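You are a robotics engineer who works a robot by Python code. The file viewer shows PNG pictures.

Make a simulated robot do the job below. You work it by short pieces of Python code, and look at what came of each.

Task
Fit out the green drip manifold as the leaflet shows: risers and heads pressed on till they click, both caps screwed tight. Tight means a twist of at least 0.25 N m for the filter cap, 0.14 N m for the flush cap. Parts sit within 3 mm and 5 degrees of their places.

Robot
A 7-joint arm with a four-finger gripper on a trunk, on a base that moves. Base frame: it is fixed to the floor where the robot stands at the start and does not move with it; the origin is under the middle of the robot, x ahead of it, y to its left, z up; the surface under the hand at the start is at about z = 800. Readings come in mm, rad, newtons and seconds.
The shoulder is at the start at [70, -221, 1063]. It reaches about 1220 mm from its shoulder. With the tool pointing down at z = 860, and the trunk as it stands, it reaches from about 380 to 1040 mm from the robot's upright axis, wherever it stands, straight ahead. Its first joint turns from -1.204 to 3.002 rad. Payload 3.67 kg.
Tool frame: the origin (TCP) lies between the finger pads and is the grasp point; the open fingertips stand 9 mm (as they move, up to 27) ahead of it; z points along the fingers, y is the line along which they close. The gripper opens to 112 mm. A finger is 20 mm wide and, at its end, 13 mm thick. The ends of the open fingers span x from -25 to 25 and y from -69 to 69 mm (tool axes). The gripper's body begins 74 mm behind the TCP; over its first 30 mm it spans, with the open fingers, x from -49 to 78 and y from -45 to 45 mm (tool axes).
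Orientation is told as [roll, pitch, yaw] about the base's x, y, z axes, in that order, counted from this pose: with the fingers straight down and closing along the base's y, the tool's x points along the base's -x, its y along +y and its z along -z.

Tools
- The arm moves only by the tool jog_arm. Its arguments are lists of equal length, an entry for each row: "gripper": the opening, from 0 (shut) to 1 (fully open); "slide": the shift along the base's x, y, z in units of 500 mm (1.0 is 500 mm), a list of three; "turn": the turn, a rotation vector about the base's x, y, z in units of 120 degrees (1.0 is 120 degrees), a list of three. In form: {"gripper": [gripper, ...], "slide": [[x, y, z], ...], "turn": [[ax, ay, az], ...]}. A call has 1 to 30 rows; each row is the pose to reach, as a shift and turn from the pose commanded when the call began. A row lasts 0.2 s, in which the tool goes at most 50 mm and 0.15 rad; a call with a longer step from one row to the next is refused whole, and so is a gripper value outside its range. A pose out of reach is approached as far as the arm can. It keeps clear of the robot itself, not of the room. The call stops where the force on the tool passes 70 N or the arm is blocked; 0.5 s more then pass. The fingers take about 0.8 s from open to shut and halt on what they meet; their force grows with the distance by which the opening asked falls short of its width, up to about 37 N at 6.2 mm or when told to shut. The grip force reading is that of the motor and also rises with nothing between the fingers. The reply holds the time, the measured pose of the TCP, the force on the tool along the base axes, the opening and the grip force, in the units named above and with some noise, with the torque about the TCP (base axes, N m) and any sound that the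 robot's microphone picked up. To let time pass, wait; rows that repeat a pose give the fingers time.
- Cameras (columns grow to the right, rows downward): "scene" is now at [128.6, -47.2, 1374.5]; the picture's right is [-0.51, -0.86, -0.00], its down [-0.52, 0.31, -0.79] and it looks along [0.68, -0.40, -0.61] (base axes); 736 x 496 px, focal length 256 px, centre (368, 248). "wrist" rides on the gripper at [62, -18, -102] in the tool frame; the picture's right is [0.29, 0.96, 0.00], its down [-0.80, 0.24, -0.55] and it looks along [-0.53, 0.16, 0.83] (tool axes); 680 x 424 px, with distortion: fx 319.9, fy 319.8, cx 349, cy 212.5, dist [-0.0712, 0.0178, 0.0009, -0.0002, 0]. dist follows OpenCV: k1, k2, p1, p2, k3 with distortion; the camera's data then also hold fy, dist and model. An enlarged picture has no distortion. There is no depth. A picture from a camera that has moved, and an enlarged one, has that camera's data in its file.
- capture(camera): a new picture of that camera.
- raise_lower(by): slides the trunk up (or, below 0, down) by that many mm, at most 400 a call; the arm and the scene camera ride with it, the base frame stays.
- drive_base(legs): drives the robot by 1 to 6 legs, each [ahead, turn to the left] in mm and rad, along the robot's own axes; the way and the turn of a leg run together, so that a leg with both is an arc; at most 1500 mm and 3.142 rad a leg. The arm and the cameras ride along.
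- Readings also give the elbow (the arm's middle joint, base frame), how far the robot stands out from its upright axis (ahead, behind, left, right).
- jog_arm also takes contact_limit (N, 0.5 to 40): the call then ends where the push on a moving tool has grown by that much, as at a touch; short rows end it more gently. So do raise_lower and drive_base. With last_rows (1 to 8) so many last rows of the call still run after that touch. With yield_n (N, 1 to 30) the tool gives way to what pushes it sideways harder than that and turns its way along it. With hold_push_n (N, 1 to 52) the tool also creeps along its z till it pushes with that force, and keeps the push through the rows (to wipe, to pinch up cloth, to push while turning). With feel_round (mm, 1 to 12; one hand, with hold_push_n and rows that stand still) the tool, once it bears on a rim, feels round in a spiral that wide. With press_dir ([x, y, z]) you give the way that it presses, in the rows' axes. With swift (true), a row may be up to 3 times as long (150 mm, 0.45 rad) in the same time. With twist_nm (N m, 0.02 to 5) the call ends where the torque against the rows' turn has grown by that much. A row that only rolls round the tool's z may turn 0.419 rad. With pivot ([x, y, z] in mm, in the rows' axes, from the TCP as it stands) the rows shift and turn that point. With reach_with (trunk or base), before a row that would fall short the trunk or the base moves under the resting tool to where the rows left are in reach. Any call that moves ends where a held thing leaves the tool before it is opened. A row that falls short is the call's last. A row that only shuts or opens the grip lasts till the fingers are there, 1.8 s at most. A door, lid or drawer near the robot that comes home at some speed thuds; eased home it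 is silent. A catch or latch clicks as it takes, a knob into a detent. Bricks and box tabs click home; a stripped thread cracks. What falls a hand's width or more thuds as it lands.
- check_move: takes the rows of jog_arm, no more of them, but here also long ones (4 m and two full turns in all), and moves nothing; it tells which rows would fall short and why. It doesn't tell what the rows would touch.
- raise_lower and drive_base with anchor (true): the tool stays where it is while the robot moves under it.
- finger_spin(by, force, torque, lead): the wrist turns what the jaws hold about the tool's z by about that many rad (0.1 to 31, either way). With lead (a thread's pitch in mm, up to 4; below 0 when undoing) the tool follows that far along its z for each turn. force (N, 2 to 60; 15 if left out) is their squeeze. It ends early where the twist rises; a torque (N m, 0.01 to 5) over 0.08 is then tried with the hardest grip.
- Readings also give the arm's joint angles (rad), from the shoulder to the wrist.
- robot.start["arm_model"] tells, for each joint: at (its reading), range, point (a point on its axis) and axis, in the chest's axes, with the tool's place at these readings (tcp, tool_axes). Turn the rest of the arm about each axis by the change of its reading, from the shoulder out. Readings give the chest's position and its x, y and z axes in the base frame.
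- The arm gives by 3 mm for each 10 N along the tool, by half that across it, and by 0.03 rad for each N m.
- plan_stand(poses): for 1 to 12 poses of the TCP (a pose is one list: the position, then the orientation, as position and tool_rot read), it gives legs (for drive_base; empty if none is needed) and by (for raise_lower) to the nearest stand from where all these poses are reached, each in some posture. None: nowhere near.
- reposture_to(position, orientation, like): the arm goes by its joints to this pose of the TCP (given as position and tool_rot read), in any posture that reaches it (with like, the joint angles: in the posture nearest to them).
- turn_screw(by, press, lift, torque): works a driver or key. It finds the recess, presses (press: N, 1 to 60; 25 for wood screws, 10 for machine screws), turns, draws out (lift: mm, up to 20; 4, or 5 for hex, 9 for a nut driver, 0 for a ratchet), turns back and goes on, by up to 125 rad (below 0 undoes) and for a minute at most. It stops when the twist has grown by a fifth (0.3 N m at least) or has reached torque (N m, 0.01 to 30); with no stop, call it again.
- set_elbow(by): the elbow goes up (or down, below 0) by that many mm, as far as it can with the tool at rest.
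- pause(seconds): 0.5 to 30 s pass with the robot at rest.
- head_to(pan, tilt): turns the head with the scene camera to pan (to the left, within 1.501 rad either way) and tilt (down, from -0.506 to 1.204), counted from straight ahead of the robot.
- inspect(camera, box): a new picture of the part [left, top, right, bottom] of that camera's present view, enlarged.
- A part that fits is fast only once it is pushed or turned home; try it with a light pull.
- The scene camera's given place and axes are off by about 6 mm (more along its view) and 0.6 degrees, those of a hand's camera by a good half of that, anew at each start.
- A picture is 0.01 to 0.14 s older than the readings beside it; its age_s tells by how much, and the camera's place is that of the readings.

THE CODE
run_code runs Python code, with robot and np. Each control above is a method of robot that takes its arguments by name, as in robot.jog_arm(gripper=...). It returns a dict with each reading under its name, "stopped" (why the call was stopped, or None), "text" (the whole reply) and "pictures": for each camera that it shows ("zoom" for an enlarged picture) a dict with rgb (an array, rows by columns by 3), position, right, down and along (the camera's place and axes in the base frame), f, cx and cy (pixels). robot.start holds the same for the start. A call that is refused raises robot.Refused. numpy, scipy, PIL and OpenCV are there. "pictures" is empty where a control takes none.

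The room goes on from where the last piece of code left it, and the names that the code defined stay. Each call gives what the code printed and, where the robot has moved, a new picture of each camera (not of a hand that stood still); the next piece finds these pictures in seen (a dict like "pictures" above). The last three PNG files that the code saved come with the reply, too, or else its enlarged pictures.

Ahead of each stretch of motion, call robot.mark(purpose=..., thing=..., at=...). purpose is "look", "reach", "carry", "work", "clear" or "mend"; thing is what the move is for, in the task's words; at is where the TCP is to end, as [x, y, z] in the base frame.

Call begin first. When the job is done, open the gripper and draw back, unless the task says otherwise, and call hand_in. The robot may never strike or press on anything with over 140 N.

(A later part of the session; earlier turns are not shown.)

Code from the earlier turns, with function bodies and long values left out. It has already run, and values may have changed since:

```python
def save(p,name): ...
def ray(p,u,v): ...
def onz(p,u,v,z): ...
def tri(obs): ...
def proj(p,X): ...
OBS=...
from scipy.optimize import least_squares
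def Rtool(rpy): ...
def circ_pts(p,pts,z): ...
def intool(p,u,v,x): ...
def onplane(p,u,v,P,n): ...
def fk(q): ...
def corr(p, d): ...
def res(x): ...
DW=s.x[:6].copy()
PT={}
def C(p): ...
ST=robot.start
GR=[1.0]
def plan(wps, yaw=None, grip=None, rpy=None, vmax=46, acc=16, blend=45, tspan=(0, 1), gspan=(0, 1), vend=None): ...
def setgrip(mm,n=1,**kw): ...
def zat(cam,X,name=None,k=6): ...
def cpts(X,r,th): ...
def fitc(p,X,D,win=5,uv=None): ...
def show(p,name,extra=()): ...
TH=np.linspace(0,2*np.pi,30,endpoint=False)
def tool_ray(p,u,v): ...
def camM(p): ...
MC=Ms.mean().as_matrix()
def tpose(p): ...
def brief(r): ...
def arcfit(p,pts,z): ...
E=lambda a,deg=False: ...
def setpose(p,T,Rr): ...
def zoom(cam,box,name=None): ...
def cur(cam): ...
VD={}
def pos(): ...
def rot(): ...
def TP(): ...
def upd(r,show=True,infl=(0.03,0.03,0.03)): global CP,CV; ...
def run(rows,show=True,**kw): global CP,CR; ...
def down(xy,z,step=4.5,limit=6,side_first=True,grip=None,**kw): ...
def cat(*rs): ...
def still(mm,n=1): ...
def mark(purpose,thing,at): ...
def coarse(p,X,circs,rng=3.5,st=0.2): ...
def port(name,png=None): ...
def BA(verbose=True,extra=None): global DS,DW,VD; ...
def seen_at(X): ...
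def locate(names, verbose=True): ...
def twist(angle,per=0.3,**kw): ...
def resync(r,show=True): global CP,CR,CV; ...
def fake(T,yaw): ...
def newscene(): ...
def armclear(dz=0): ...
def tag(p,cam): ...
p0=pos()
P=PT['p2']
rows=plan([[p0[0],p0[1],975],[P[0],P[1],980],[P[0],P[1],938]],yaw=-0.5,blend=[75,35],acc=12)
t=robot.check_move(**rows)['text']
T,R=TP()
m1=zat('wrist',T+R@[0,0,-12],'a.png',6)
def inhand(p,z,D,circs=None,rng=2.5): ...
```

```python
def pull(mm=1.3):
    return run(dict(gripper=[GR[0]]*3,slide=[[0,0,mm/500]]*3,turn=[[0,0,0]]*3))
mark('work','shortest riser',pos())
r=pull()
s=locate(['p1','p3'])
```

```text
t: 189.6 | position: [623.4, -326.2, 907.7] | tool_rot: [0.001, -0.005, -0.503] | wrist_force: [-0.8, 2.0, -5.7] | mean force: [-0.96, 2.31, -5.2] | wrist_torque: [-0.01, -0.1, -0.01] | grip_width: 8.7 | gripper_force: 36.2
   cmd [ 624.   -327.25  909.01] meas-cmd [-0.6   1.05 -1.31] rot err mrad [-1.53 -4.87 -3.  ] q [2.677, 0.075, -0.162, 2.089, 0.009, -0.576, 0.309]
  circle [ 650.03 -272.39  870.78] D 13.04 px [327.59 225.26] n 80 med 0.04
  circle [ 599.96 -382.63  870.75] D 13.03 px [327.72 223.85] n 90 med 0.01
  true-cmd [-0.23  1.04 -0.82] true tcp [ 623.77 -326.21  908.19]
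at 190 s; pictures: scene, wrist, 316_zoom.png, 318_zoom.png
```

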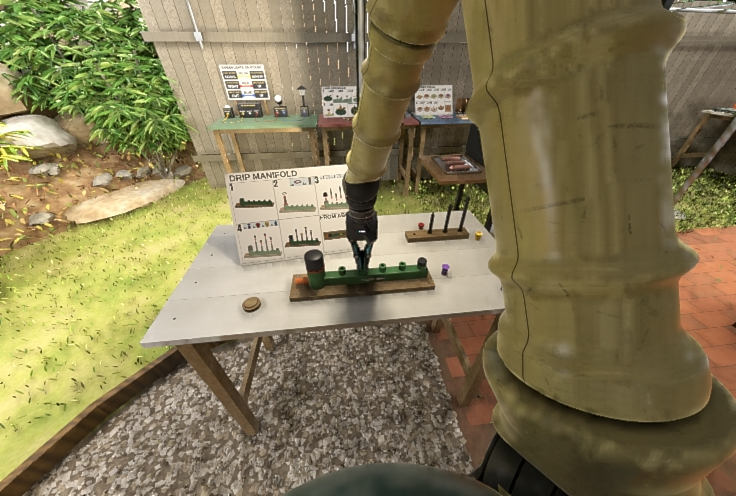

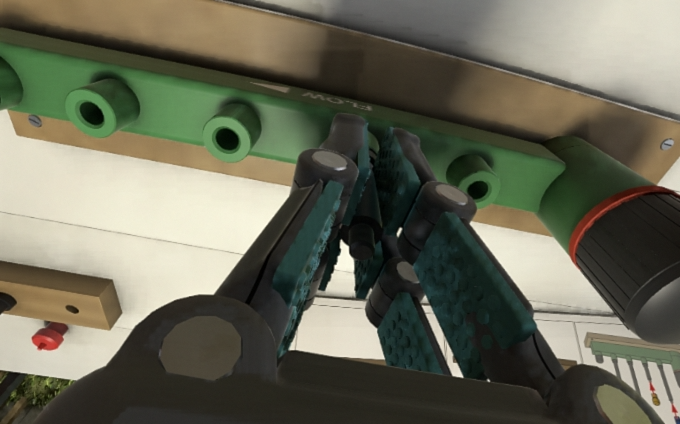

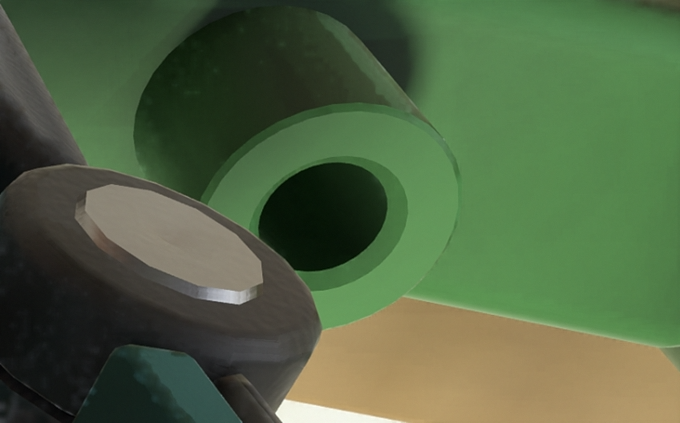

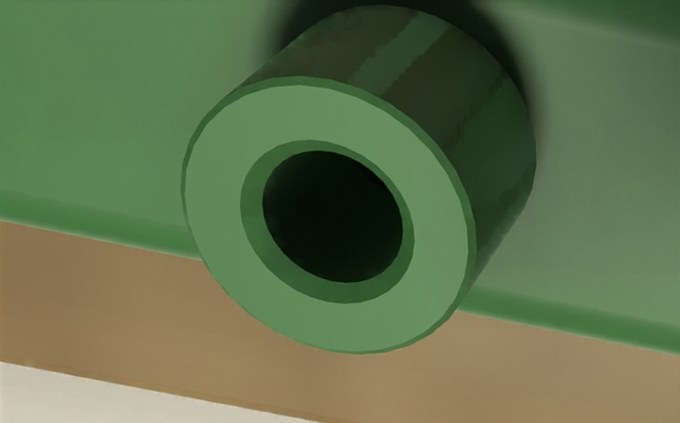

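```python
def go(rows):
    t=robot.check_move(**rows)['text'];assert t.startswith('every'),t
    r=run(rows);assert not r['stopped'];return r
def riser_top(X,png=None):
    p=zat('wrist',X-[0,0,10],None,6);X=np.array(X,float)
    Xc=coarse(p,X,[(6,0),(14,-10)],4,0.2)
    fitc(p,Xc,6,2.5);A=fitc.X.copy();fitc(p,Xc-[0,0,10],14,3);Bq=fitc.X.copy()
    if png: show(p,png)
    return (A+Bq+[0,0,10])/2
mark('clear','shortest riser',pos());setgrip(30)
p0=pos();X=PT['r2'].copy()
mark('reach','second-shortest riser',X-[0,0,22])
go(plan([[p0[0],p0[1],1005],[X[0],X[1],1005],[X[0],X[1],X[2]+42]],yaw=-0.45,blend=[45,40]))
Xr=riser_top(X,'a.png');print(Xr-X)
m2=zat('scene',P+[0,0,25],'b.png',8)
```

```text
t: 191.1 | position: [623.7, -326.6, 907.4] | tool_rot: [0.001, -0.005, -0.503] | wrist_force: [0.0, 0.5, -0.1] | mean force: [-0.47, 0.55, 0.31] | wrist_torque: [-0.02, -0.05, -0.03] | grip_width: 29.7 | gripper_force: 0.0
   cmd [ 624.   -327.25  909.01] meas-cmd [-0.3   0.65 -1.61] rot err mrad [-1.53 -4.87 -3.  ] q [2.676, 0.075, -0.162, 2.089, 0.009, -0.576, 0.309]
t: 194.2 | position: [710.2, -673.4, 950.7] | tool_rot: [-0.001, 0.001, -0.46] | wrist_force: [-0.7, 0.7, -0.3] | wrist_torque: [0.0, 0.0, -0.01] | grip_width: 29.7 | gripper_force: 0.0
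   cmd [ 709.26 -672.94  951.31] meas-cmd [ 0.94 -0.46 -0.61] rot err mrad [ -0.46   1.34 -10.  ] q [2.548, 0.473, -0.384, 1.47, -0.175, -0.951, -0.031]
  circle [ 708.5  -672.15  909.31] D 6.08 px [349.42 253.55] n 90 med 0.01
  circle [ 708.47 -672.15  899.31] D 14.15 px [346.57 203.86] n 81 med 0.13
[-0.77  0.78  0.  ]
at 194 s; pictures: scene, wrist, a.png, b.png
```

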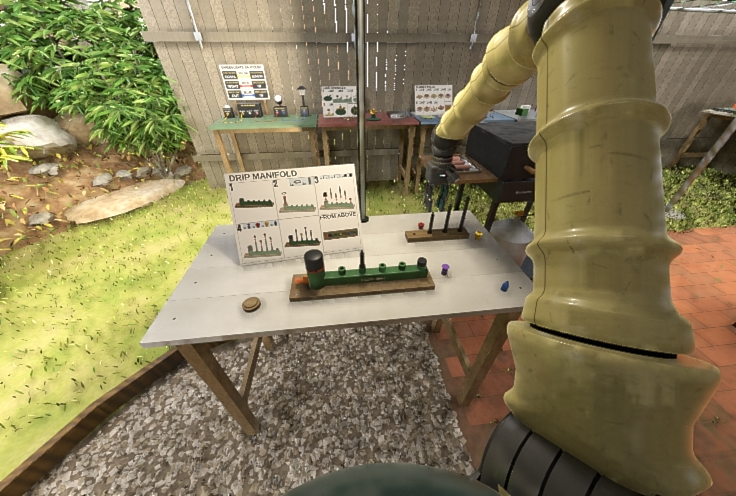

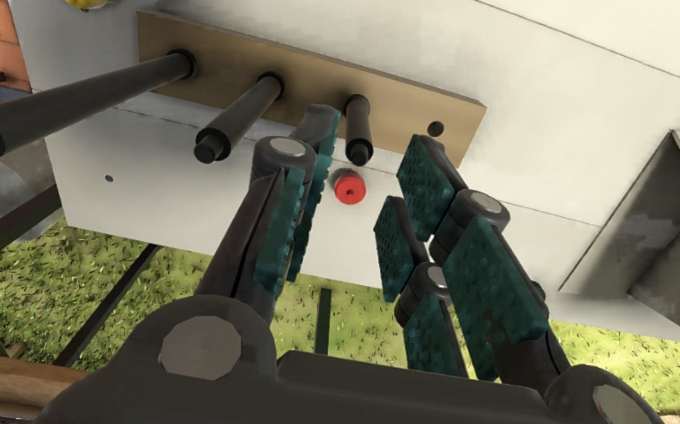

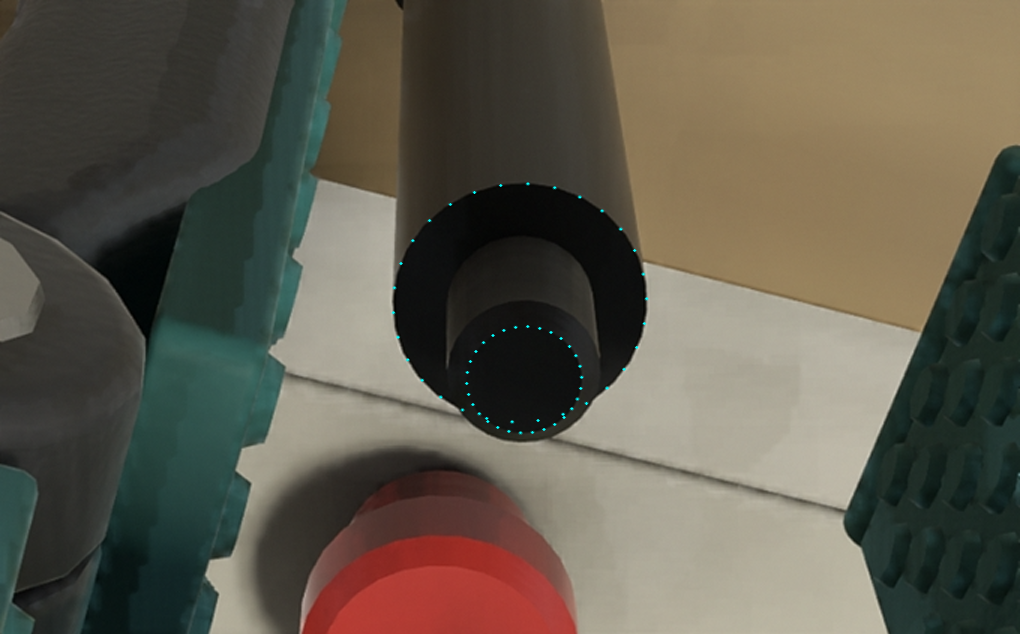

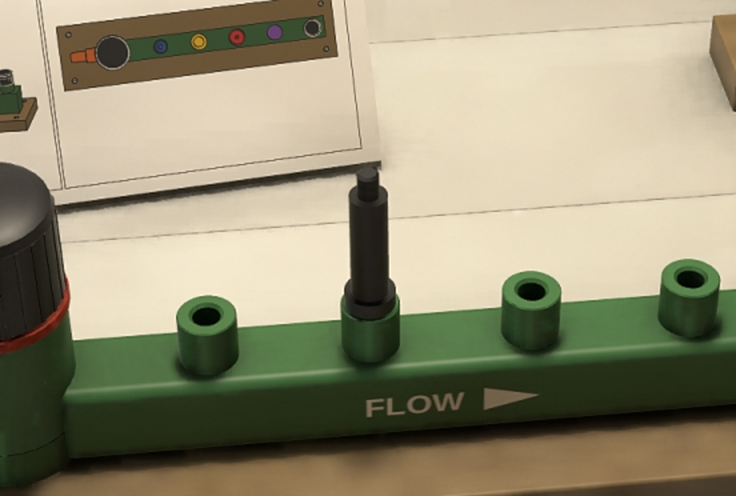

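```python
redz=zat('wrist',PT['red'],'c.png',6)
run(plan([[707.9,-672.0,888.2]],grip=22,acc=12))
setgrip(0);assert 7.5<ST['grip_width']<10
p0=pos();P=PT['p4']
mark('carry','second-shortest riser',[P[0],P[1],938])
go(plan([[p0[0],p0[1],1005],[P[0],P[1],1010],[P[0],P[1],968]],yaw=-0.6,blend=[75,35],acc=12))
m2=zat('scene',P+[0,0,35],'b.png',8)
T,R=TP()
m1=zat('wrist',T+R@[0,0,-12],None,6);h=inhand(m1,-12,14);h2=inhand(m1,-22,6)
m3=zat('wrist',P,'a.png',3)
```

```text
t: 195.7 | position: [707.5, -672.2, 887.5] | tool_rot: [0.001, 0.002, -0.46] | wrist_force: [-0.4, -0.3, -0.1] | wrist_torque: [0.03, -0.03, 0.0] | grip_width: 21.7 | gripper_force: 0.2
   cmd [ 707.9 -672.   888.2] meas-cmd [-0.4 -0.2 -0.7] rot err mrad [  1.78   1.36 -10.  ] q [2.478, 0.497, -0.368, 1.496, -0.173, -0.859, -0.033]
t: 196.2 | position: [708.3, -672.2, 889.1] | tool_rot: [0.001, 0.002, -0.46] | wrist_force: [-0.8, 0.3, 0.1] | mean force: [-0.18, -0.09, 0.2] | wrist_torque: [0.0, 0.02, 0.0] | grip_width: 8.9 | gripper_force: 36.7
   cmd [ 707.9 -672.   888.2] meas-cmd [ 0.4 -0.2  0.9] rot err mrad [  1.78   1.36 -10.  ] q [2.478, 0.497, -0.368, 1.494, -0.173, -0.86, -0.033]
t: 199.3 | position: [574.8, -432.7, 967.2] | tool_rot: [-0.003, -0.002, -0.604] | wrist_force: [-0.9, 0.1, 0.5] | wrist_torque: [-0.01, 0.0, 0.03] | grip_width: 8.4 | gripper_force: 36.9
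   cmd [ 574.79 -435.72  968.  ] meas-cmd [ 0.01  3.02 -0.8 ] rot err mrad [-3.61  0.05 -4.  ] q [2.817, 0.154, -0.353, 2.1, -0.045, -0.684, 0.248]
  circle [ 575.63 -435.99  980.  ] D 14.11 px [338.71 225.37] n 77 med 0.06
  in hand [ -0.38   0.05 -12.68]
  circle [ 575.69 -435.94  990.  ] D 6.06 px [345.   343.04] n 85 med 0.04
  in hand [ -0.29   0.05 -22.75]
at 199 s; pictures: scene, wrist, c.png, b.png, a.png
```

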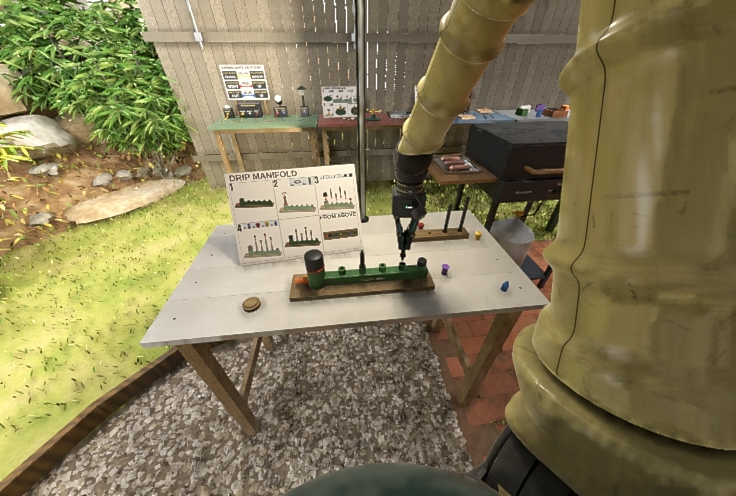

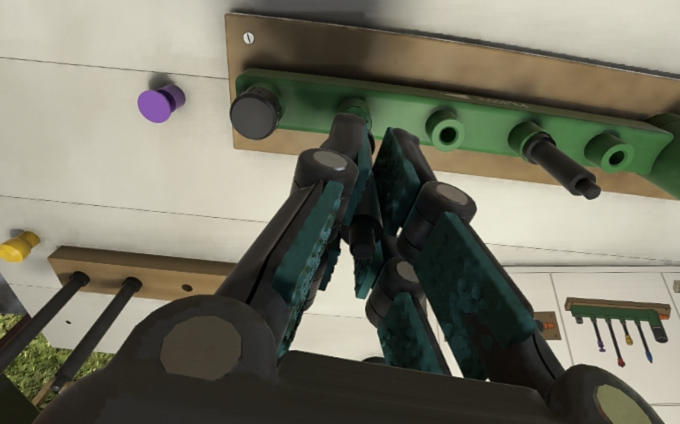

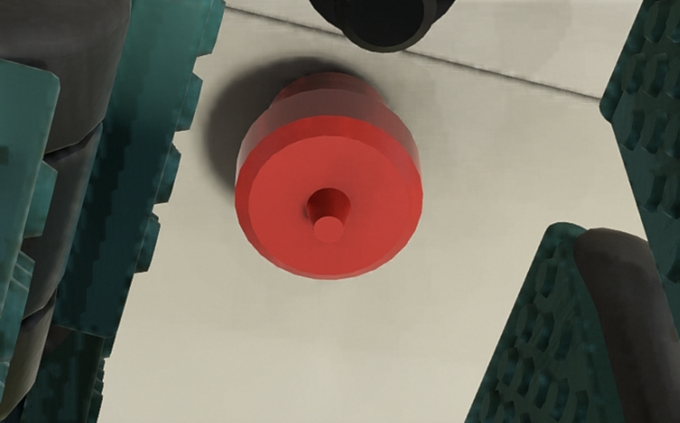

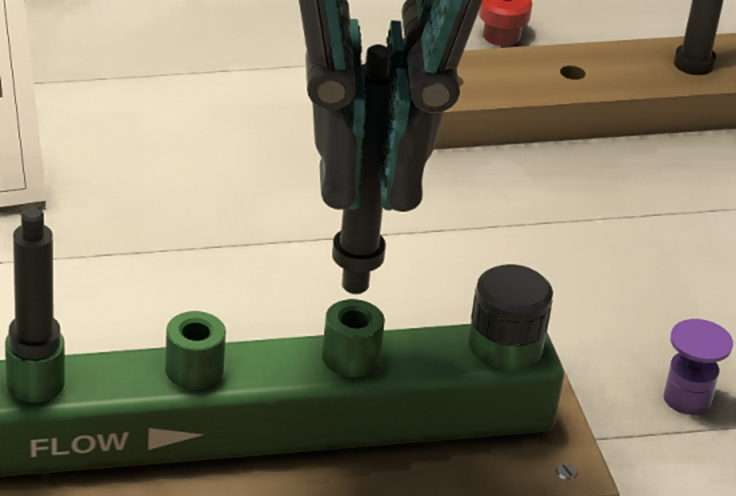

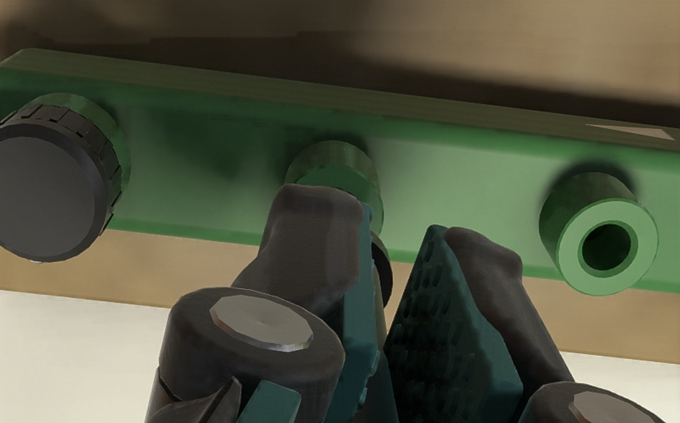

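```python
LM={'p1':[(13,0),(21,0)],'p2':[(13,0),(21,0)],'p3':[(13,0),(21,0)],'p4':[(13,0),(21,0)],'purple':[(24,0)],'boss':[(34,0)]}
def lm(n,png=None):
    p=zat('wrist',PT[n],None,6);o=fitc(p,coarse(p,PT[n],LM[n],4,0.25),LM[n][0][0],3)
    if png: show(p,png)
    return n,o
def pnp(obs):
    v=obs[0][1][0]['view'];sg=np.array([1,1,1,.002,.002,.002])
    def f(x): return np.r_[np.concatenate([proj(corr(corr(p,DW),x),PT[n])[0]-[u,w] for n,(p,u,w) in obs])/1.2,x/sg]
    s=least_squares(f,np.zeros(6),x_scale=sg);VD[v]=s.x;print('  pnp',s.x/sg,'res',s.fun[:-6])
    for n,o in obs: OBS.setdefault(n,[]).append(o)
def toolpt(h):
    p=cur('wrist');q0=corr(p,DW);q1=C(p);X=pos()+camM(p)@MC.T@np.asarray(h,float)
    return q1['position']+camM(q1)@camM(q0).T@(X-q0['position'])
pnp([lm('p1'),lm('p3'),lm('purple')])
tip=toolpt([-0.4,0.05,81]);print('tip',tip,'top',toolpt([-0.4,0.05,-12]),'port',P)
d=(P-tip)[:2];print(d);assert np.linalg.norm(d)<3
# new landmarks: flush cap top, first riser top
PT['fcap']=PT['flush']+[0,0,10];LM['fcap']=[(24,0),(28,-2)]
n,o=lm('fcap');print('fcap',fitc.X-PT['fcap'])
print('riser at p2',riser_top(PT['p2']+[0,0,60])-PT['p2'])
mark('work','second-shortest riser',[P[0],P[1],938])
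r=down(pos()[:2]+d,934,step=4,limit=6,side_first=False)
m2=zat('scene',P+[0,0,35],'b.png',8)
```

```text
circle [ 649.22 -272.74  870.78] D 12.91 px [324.82 217.39] n 84 med 0.12
  circle [ 599.35 -382.47  870.75] D 12.95 px [322.95 217.06] n 90 med 0.01
  circle [ 527.59 -577.86  831.51] D 24.05 px [330.42 217.15] n 89 med 0.09
  pnp [ 1.47 -0.31  0.57  0.2   0.19  0.07] res [-0.22 -0.34  0.36  0.42  0.04 -0.18]
tip [ 575.6  -434.64  886.32] top [ 575.63 -434.45  979.32] port [ 574.79 -435.72  870.74]
[-0.81 -1.08]
  circle [ 549.82 -490.3   880.84] D 23.92 px [346.92 215.77] n 90 med 0.18
fcap [-0.01  0.12  0.  ]
  circle [ 624.37 -326.4   930.77] D 6.02 px [403.28 268.01] n 81 med 0.06
  circle [ 624.34 -326.4   920.77] D 14.02 px [332.44 213.84] n 81 med 0.04
riser at p2 [-0.02  0.01 60.  ]
t: 201.8 | position: [574.4, -436.7, 938.9] | tool_rot: [0.001, 0.0, -0.603] | wrist_force: [-0.2, 0.6, 0.8] | wrist_torque: [0.06, 0.02, -0.01] | grip_width: 8.4 | gripper_force: 37.1 | heard: snap | stopped in row 9: the force on the tool changed by as much as was asked; the commanded pose now lies on the row's line, as far along as the tool got
   cmd [ 573.98 -436.8   938.9 ] meas-cmd [0.42 0.1  0.  ] rot err mrad [ 0.82 -0.57 -3.  ] q [2.775, 0.173, -0.351, 2.114, -0.045, -0.627, 0.243]
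at 202 s; pictures: scene, wrist, b.png
```

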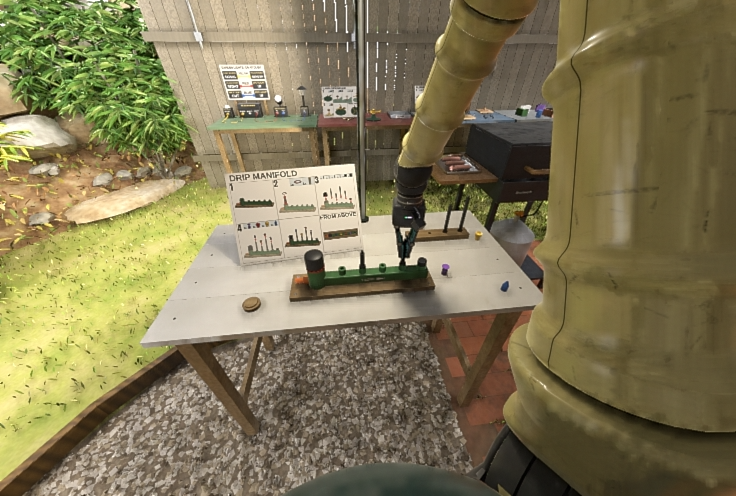

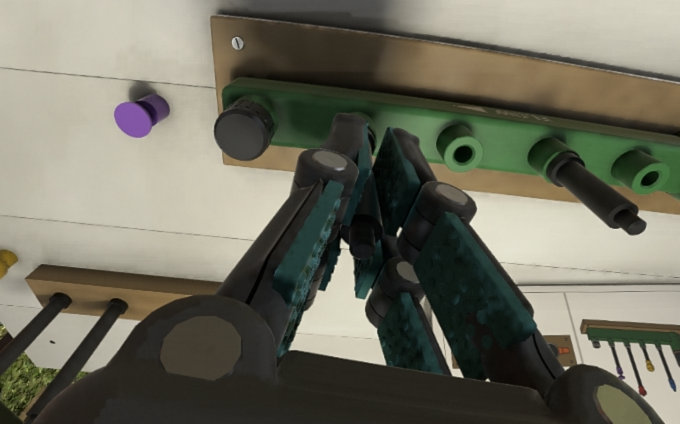

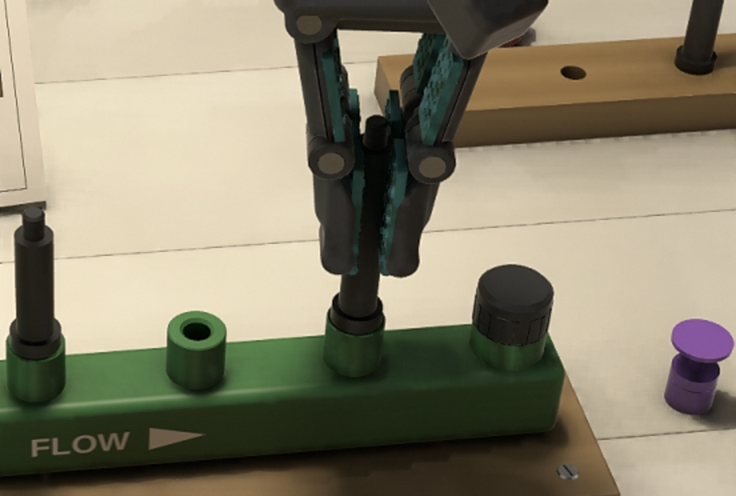

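```python
r=pull(1.6);assert r['mean force'][2]<-2.5
mark('clear','second-shortest riser',pos());setgrip(30)
p0=pos();X=PT['r3'].copy()
mark('reach','second-longest riser',X-[0,0,22])
go(plan([[p0[0],p0[1],1035],[X[0],X[1],1035],[X[0],X[1],X[2]+42]],yaw=-0.45,blend=[45,40]))
Xr=riser_top(X,'a.png');print(Xr-X)
def depthfix(Xr,D):
    c=C(cur('wrist'))['position'];S=Xr-[0,0,10];return c+(S-c)*(1+0.8*(14.02/D-1))+[0,0,10]
Xg=depthfix(Xr,fitc.D);print(Xg)
```

```text
t: 202.5 | position: [574.4, -436.7, 938.9] | tool_rot: [0.003, 0.002, -0.603] | wrist_force: [-1.0, 1.7, -5.4] | mean force: [-0.31, 1.92, -4.72] | wrist_torque: [0.07, -0.03, 0.04] | grip_width: 8.4 | gripper_force: 36.7
   cmd [ 573.98 -436.8   940.5 ] meas-cmd [ 0.42  0.1  -1.6 ] rot err mrad [ 3.61 -0.05 -3.  ] q [2.777, 0.173, -0.351, 2.114, -0.045, -0.627, 0.243]
t: 203.9 | position: [574.8, -437.2, 938.6] | tool_rot: [0.003, 0.002, -0.603] | wrist_force: [0.5, -0.3, 0.2] | mean force: [-0.48, 0.96, 0.26] | wrist_torque: [0.0, 0.01, 0.0] | grip_width: 29.2 | gripper_force: 0.0
   cmd [ 573.98 -436.8   940.5 ] meas-cmd [ 0.82 -0.4  -1.9 ] rot err mrad [ 3.61 -0.05 -3.  ] q [2.775, 0.175, -0.351, 2.112, -0.045, -0.628, 0.241]
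t: 207.1 | position: [684.5, -726.8, 981.3] | tool_rot: [-0.002, 0.002, -0.458] | wrist_force: [1.0, 0.4, -0.1] | wrist_torque: [-0.02, -0.03, -0.01] | grip_width: 29.2 | gripper_force: 0.1
   cmd [ 684.34 -727.66  981.46] meas-cmd [ 0.16  0.86 -0.16] rot err mrad [-0.92  2.67 -8.  ] q [2.594, 0.52, -0.44, 1.412, -0.194, -1.018, -0.098]
  circle [ 684.44 -726.71  939.46] D 6.09 px [353.18 260.36] n 89 med 0.02
  circle [ 684.4  -726.7   929.46] D 14.15 px [350.27 210.5 ] n 80 med 0.16
[0.08 0.96 0.  ]
[ 683.97 -726.67  940.54]
at 207 s; pictures: scene, wrist, a.png
```

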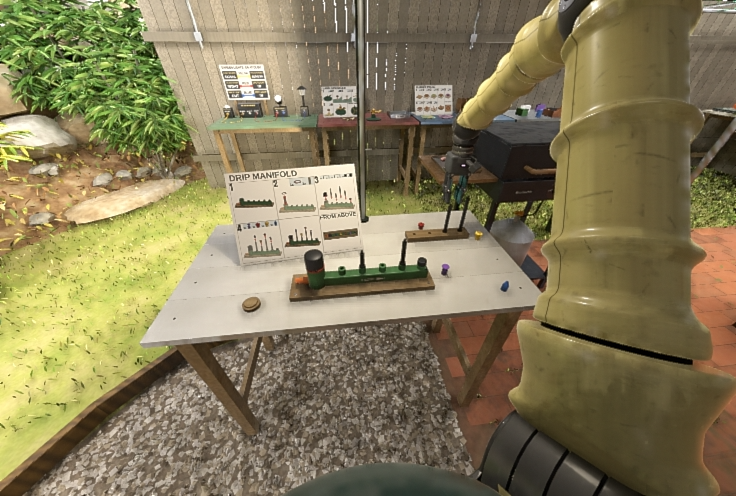

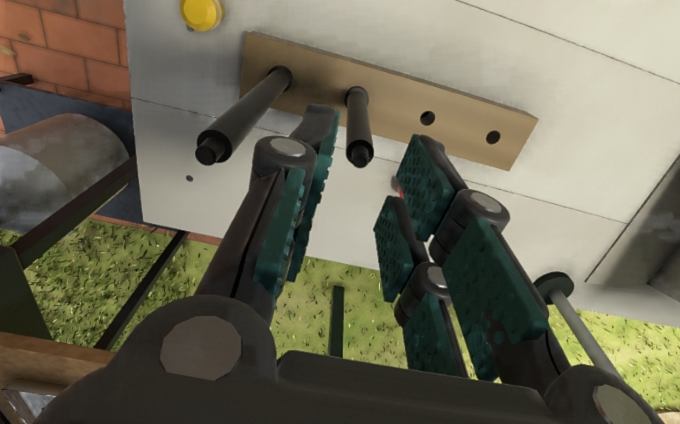

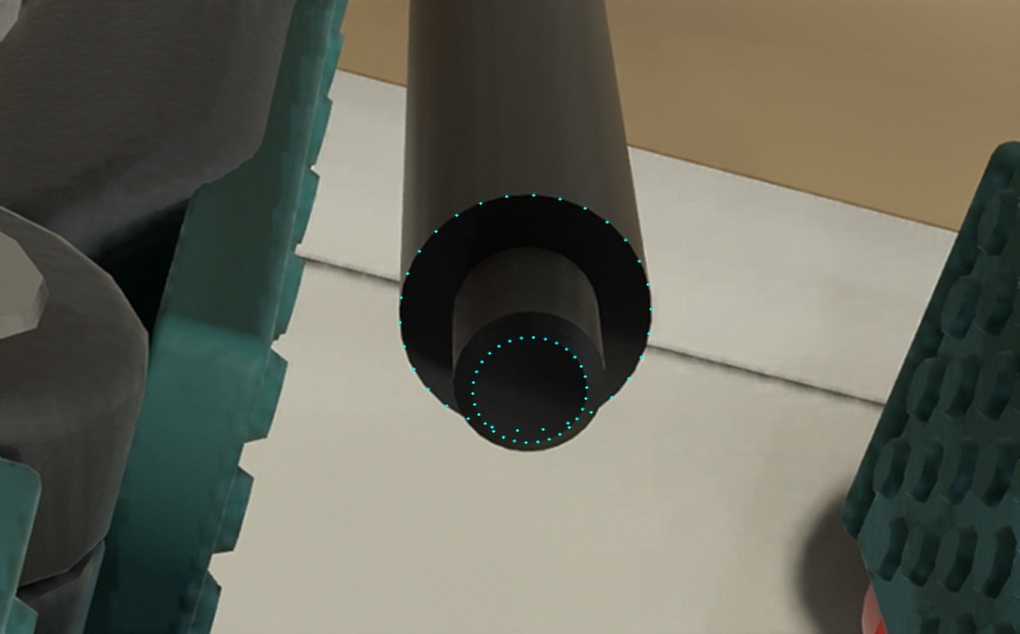

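```python
yelz=zoom('wrist',[145,0,258,71],'c.png')
run(plan([[Xg[0]-0.2,Xg[1]+0.1,Xg[2]-22.3]],grip=22,acc=12))
setgrip(0);assert 7.5<ST['grip_width']<10
p0=pos();P=PT['p1']
mark('carry','second-longest riser',[P[0],P[1],968])
go(plan([[p0[0],p0[1],1062],[P[0]+3,P[1],1068],[P[0],P[1],998]],yaw=-0.42,blend=[100,45],acc=12))
m2=zat('scene',P+[0,0,45],'b.png',7)
T,R=TP()
m1=zat('wrist',T+R@[0,0,-12],None,6);h=inhand(m1,-12,14);h2=inhand(m1,-22,6)
m3=zat('wrist',P,'a.png',4)
```

```text
t: 208.4 | position: [684.3, -726.5, 917.7] | tool_rot: [-0.002, 0.004, -0.458] | wrist_force: [0.5, 0.3, 0.5] | wrist_torque: [-0.02, 0.0, -0.02] | grip_width: 21.7 | gripper_force: 0.0
   cmd [ 683.77 -726.57  918.24] meas-cmd [ 0.53  0.07 -0.54] rot err mrad [-0.04  4.47 -8.  ] q [2.529, 0.546, -0.424, 1.445, -0.192, -0.922, -0.098]
t: 209.0 | position: [683.2, -727.5, 917.8] | tool_rot: [-0.002, 0.004, -0.458] | wrist_force: [0.4, 0.9, 0.1] | mean force: [0.16, 0.16, -0.09] | wrist_torque: [0.0, -0.02, -0.01] | grip_width: 8.8 | gripper_force: 36.9
   cmd [ 683.77 -726.57  918.24] meas-cmd [-0.57 -0.93 -0.44] rot err mrad [-0.04  4.47 -8.  ] q [2.531, 0.546, -0.426, 1.447, -0.192, -0.922, -0.098]
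t: 212.9 | position: [649.1, -270.3, 995.6] | tool_rot: [0.003, 0.002, -0.425] | wrist_force: [-0.2, -0.7, -0.2] | wrist_torque: [-0.02, 0.0, 0.0] | grip_width: 8.4 | gripper_force: 37.0
   cmd [ 649.16 -271.76  998.  ] meas-cmd [-0.06  1.46 -2.4 ] rot err mrad [ 3.56  0.59 -5.  ] q [2.775, 0.0, -0.093, 2.002, 0.051, -0.775, 0.293]
  circle [ 650.9  -272.09 1010.  ] D 14.31 px [337.69 237.78] n 75 med 0.22
  in hand [ -0.39  -0.04 -13.82]
  circle [ 651.06 -272.13 1020.  ] D 6.15 px [343.12 357.59] n 86 med 0.07
  in hand [ -0.36  -0.06 -23.83]
at 213 s; pictures: scene, wrist, c.png, b.png, a.png
```

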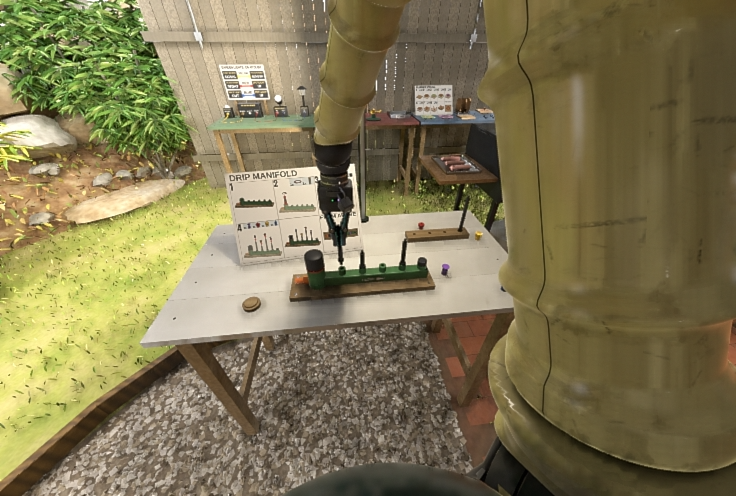

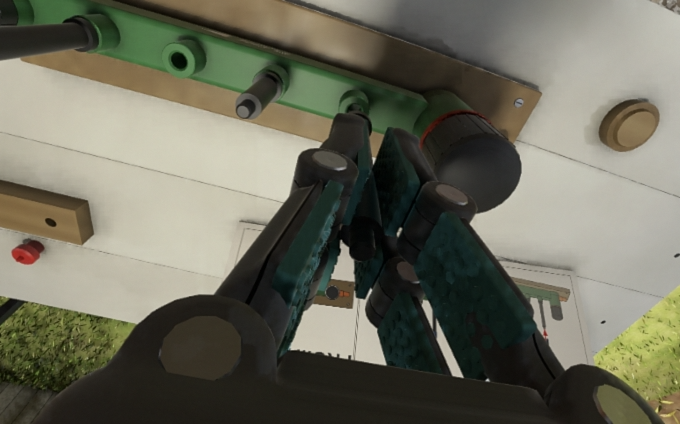

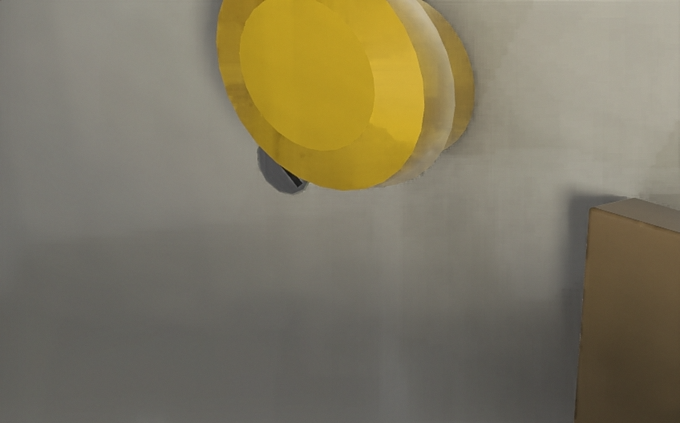

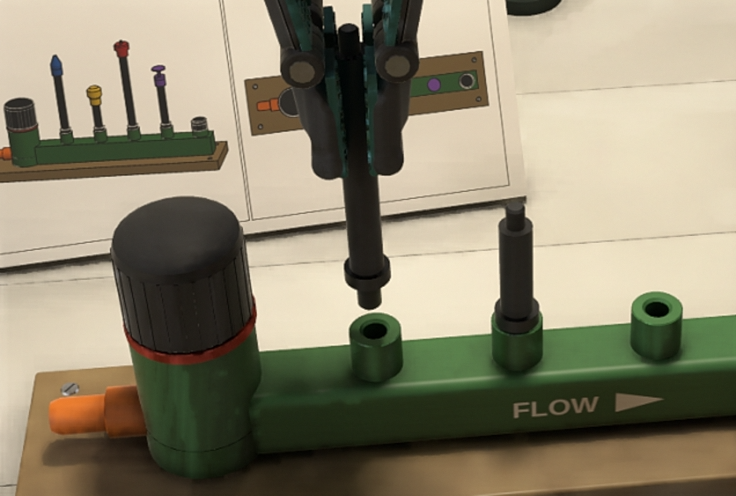

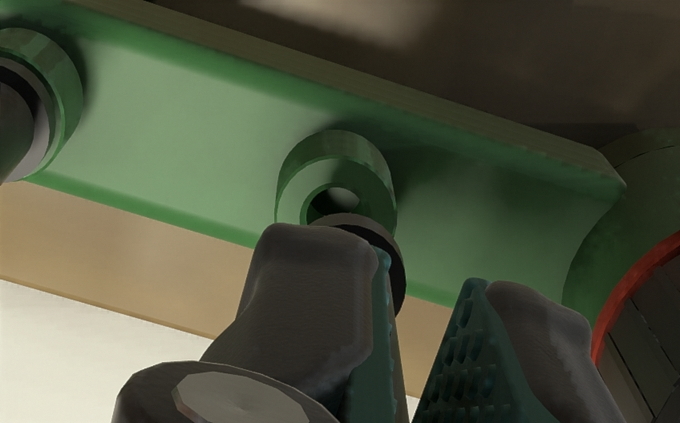

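```python
for n,pn,L in (('s2','p2',50),('s4','p4',80),('s1','p1',110),('s3','p3',140)):
    PT[n]=PT[pn]+[0,0,L];LM[n]=[(14,0),(6,10)]
pnp([lm('p3'),lm('s2'),lm('boss')])
zt=h[2]+110
tip=toolpt([-0.4,0,zt+14]);print('tip',tip,'top',toolpt([-0.4,0,-12]),'port',P)
m3=zat('wrist',P,None,6)
show(m3,'a.png',[cpts(toolpt([-0.4,0,z]),9.5,TH) for z in (zt,zt-5)]+[cpts(P,6.5,TH)])
```

```text
circle [ 599.91 -382.96  870.75] D 13.02 px [332.87 221.04] n 90 med 0.01
  circle [ 624.88 -327.97  920.77] D 14.22 px [332.98 222.06] n 77 med 0.17
  circle [712.09 -13.49 815.02] D 34.15 px [410.16 213.64] n 90 med 0.09
  pnp [ 1.   -1.01  1.19 -0.05 -0.4   0.87] res [ 0.09 -0.04  0.15 -0.19 -0.18  0.19]
tip [ 649.45 -270.7   886.28] top [ 649.48 -271.04 1008.46] port [ 649.16 -271.76  870.78]
at 213 s; pictures: a.png
```

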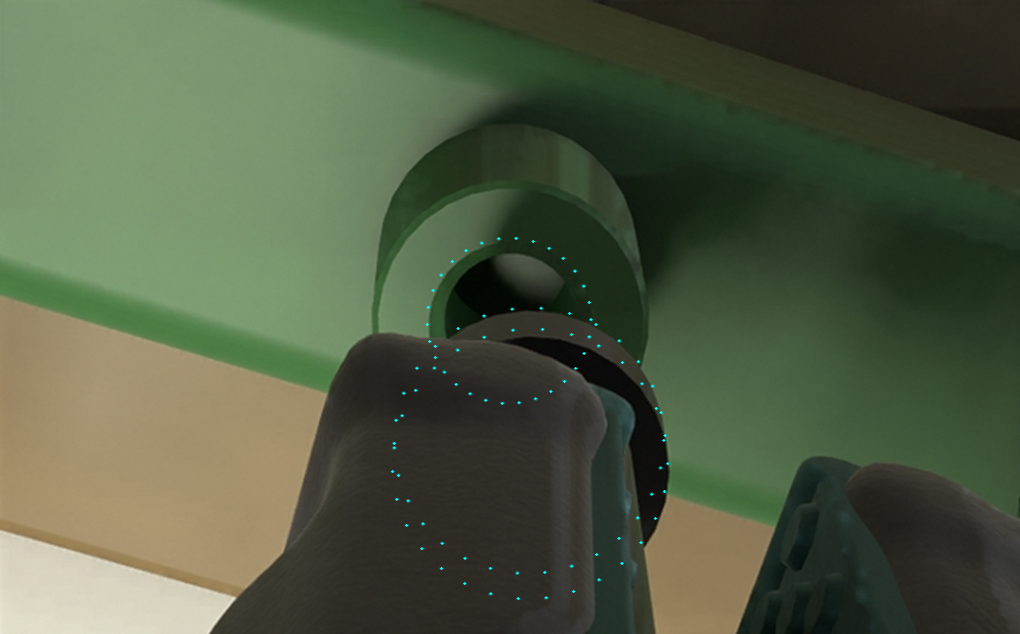

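```python
d=(P-tip)[:2]
mark('work','second-longest riser',[P[0],P[1],968])
r=down(pos()[:2]+d,964,step=4,limit=6,side_first=False)
assert 'snap' in r['text']
r=pull(1.6);assert r['mean force'][2]<-2.5
mark('clear','second-longest riser',pos());setgrip(30)
p0=pos();X=2*PT['r3']-PT['r2']
mark('reach','longest riser',X-[0,0,22])
go(plan([[p0[0],p0[1],1068],[X[0],X[1],1068],[X[0],X[1],X[2]+42]],yaw=-0.55,blend=[50,45]))
Xr=riser_top(X,'a.png');print(Xr-X);Xg=depthfix(Xr,fitc.D);print(Xg)
m2=zat('scene',PT['p2']+[0,0,45],'b.png',5)
```

```text
t: 215.4 | position: [648.5, -270.6, 967.5] | tool_rot: [0.003, 0.002, -0.425] | wrist_force: [-0.1, 2.7, 0.5] | wrist_torque: [-0.01, 0.0, 0.02] | grip_width: 8.4 | gripper_force: 36.6 | heard: snap | stopped in row 9: the force on the tool changed by as much as was asked; the commanded pose now lies on the row's line, as far along as the tool got
   cmd [ 648.87 -272.82  967.5 ] meas-cmd [-0.37  2.22 -0.  ] rot err mrad [ 3.56  0.59 -5.  ] q [2.735, 0.003, -0.093, 2.019, 0.052, -0.719, 0.29]
t: 216.1 | position: [648.5, -270.6, 967.5] | tool_rot: [0.002, 0.002, -0.425] | wrist_force: [-1.0, 1.3, -6.1] | mean force: [-0.13, 1.69, -5.44] | wrist_torque: [0.0, -0.01, 0.01] | grip_width: 8.4 | gripper_force: 37.0
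   cmd [ 648.87 -272.82  969.1 ] meas-cmd [-0.37  2.22 -1.6 ] rot err mrad [ 2.64  1.   -5.  ] q [2.735, 0.003, -0.093, 2.019, 0.052, -0.719, 0.29]
t: 217.6 | position: [648.8, -271.0, 967.2] | tool_rot: [0.003, 0.002, -0.425] | wrist_force: [0.8, -0.2, -0.4] | mean force: [-0.52, 0.67, 0.31] | wrist_torque: [0.01, 0.02, -0.03] | grip_width: 29.8 | gripper_force: 0.0
   cmd [ 648.87 -272.82  969.1 ] meas-cmd [-0.07  1.82 -1.9 ] rot err mrad [ 3.56  0.59 -5.  ] q [2.733, 0.003, -0.093, 2.019, 0.052, -0.719, 0.29]
t: 221.5 | position: [660.3, -782.3, 1010.6] | tool_rot: [-0.003, 0.002, -0.553] | wrist_force: [0.1, 0.0, -0.3] | wrist_torque: [0.01, 0.02, -0.01] | grip_width: 29.8 | gripper_force: 0.1
   cmd [ 659.42 -782.39 1011.61] meas-cmd [ 0.88  0.09 -1.01] rot err mrad [-1.51  3.28 -3.  ] q [2.623, 0.555, -0.503, 1.333, -0.187, -1.089, -0.084]
  circle [ 659.38 -781.96  969.61] D 6.12 px [346.69 259.32] n 90 med 0.01
  circle [ 659.31 -781.95  959.61] D 14.22 px [344.04 209.2 ] n 83 med 0.02
[-0.08  0.43  0.  ]
[ 658.66 -781.82  971.29]
at 222 s; pictures: scene, wrist, a.png, b.png
```

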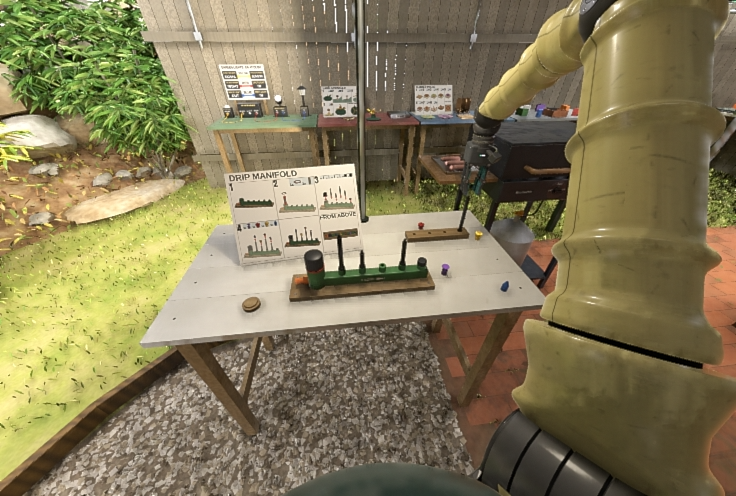

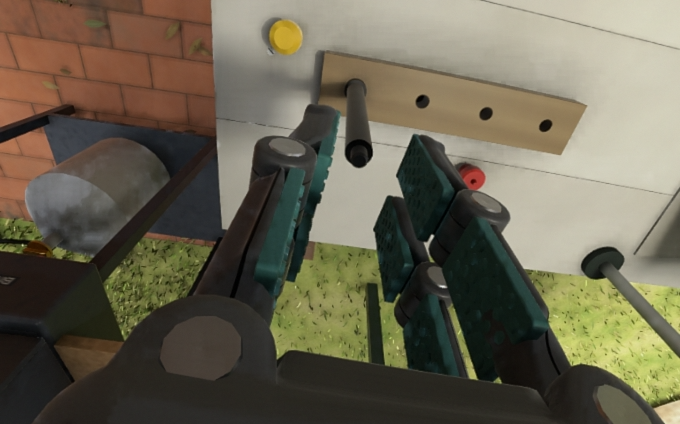

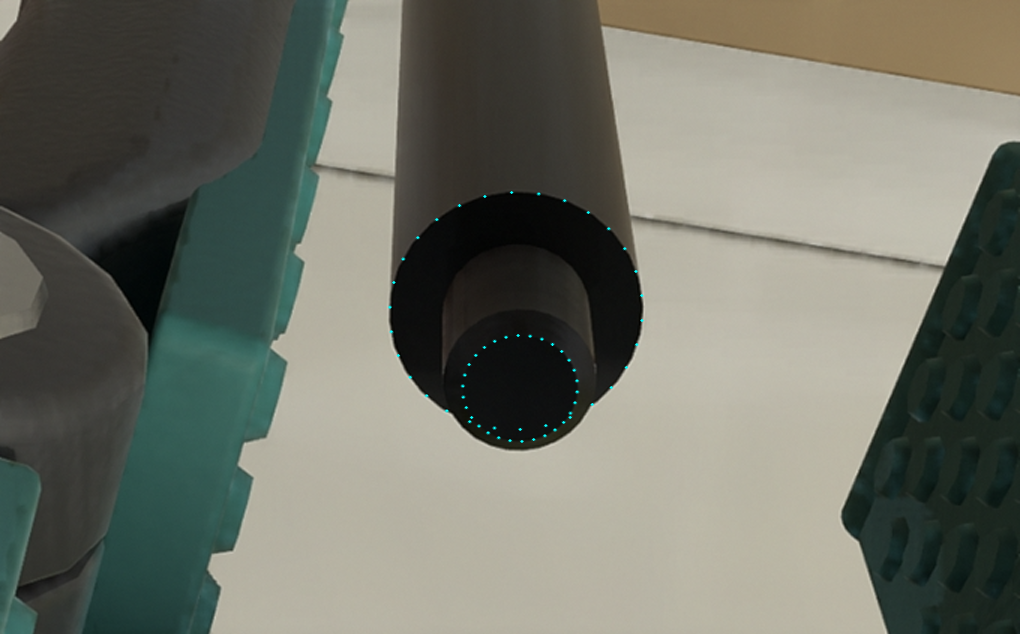

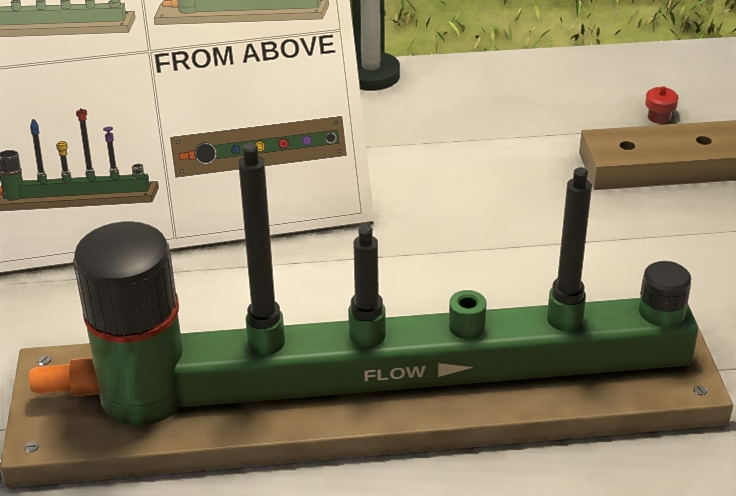

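```python
yelz2=zat('wrist',PT['yellow'],'c.png',6);yel_off=Xg-X
run(plan([[Xg[0]-0.2,Xg[1]+0.1,Xg[2]-22]],grip=22,acc=12))
setgrip(0);assert 7.5<ST['grip_width']<10
p0=pos();P=PT['p3']
mark('carry','longest riser',[P[0],P[1],998])
go(plan([[p0[0],p0[1],1075],[655,-470,1080],[P[0],P[1],1075],[P[0],P[1],1028]],yaw=-0.5,blend=[85,70,35],acc=12))
m2=zat('scene',P+[0,0,55],'b.png',6)
T,R=TP()
m1=zat('wrist',T+R@[0,0,-12],None,6);h=inhand(m1,-12,14);h2=inhand(m1,-22,6)
pnp([lm('s4'),lm('fcap'),lm('purple')])
zt=h[2]+140
tip=toolpt([-0.4,0,zt+14]);print('tip',tip,'top',toolpt([-0.4,0,-12]),'port',P)
m3=zat('wrist',P,None,6)
show(m3,'a.png',[cpts(toolpt([-0.4,0,z]),9.5,TH) for z in (zt,zt-6)]+[cpts(P,6.5,TH)])
```

```text
t: 222.8 | position: [657.2, -781.8, 948.0] | tool_rot: [-0.003, 0.002, -0.553] | wrist_force: [0.2, 0.4, 0.2] | wrist_torque: [0.0, -0.04, -0.01] | grip_width: 21.7 | gripper_force: 0.1
   cmd [ 658.46 -781.72  949.29] meas-cmd [-1.26 -0.08 -1.29] rot err mrad [-1.51  3.28 -3.  ] q [2.567, 0.583, -0.49, 1.374, -0.185, -0.993, -0.084]
t: 223.6 | position: [657.0, -781.4, 949.4] | tool_rot: [-0.001, 0.004, -0.553] | wrist_force: [-1.3, -0.8, -0.1] | mean force: [0.04, 0.09, 0.17] | wrist_torque: [0.02, -0.01, 0.01] | grip_width: 8.8 | gripper_force: 36.3
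   cmd [ 658.46 -781.72  949.29] meas-cmd [-1.46  0.32  0.11] rot err mrad [ 1.24  3.93 -3.  ] q [2.567, 0.585, -0.49, 1.375, -0.185, -0.995, -0.086]
t: 227.3 | position: [601.4, -380.7, 1028.1] | tool_rot: [-0.004, -0.003, -0.508] | wrist_force: [-0.1, -0.2, -0.7] | wrist_torque: [-0.02, -0.02, -0.01] | grip_width: 8.8 | gripper_force: 37.2
   cmd [ 599.58 -381.07 1028.  ] meas-cmd [1.82 0.37 0.1 ] rot err mrad [-4.95 -0.7  -8.01] q [2.873, 0.084, -0.267, 2.047, -0.016, -0.812, 0.232]
  circle [ 600.77 -381.45 1040.  ] D 14.21 px [336.42 230.79] n 77 med 0.21
  in hand [ -0.38  -0.1  -13.23]
  circle [ 600.86 -381.45 1050.  ] D 6.11 px [341.41 349.39] n 87 med 0.15
  in hand [ -0.23  -0.18 -23.39]
  circle [ 574.33 -436.12  950.74] D 14.05 px [339.2  211.96] n 81 med 0.03
  circle [ 549.78 -490.88  880.84] D 23.96 px [341.23 217.91] n 90 med 0.10
  circle [ 528.26 -576.79  831.51] D 24.02 px [342.31 219.18] n 88 med 0.00
  pnp [ 0.44  0.81 -0.07  0.89 -0.04  1.39] res [ 0.26  0.71 -0.8  -0.15  0.63 -0.82]
tip [ 600.34 -381.18  887.63] top [ 600.49 -380.93 1040.4 ] port [ 599.58 -381.07  870.75]
at 227 s; pictures: scene, wrist, c.png, b.png, a.png
```

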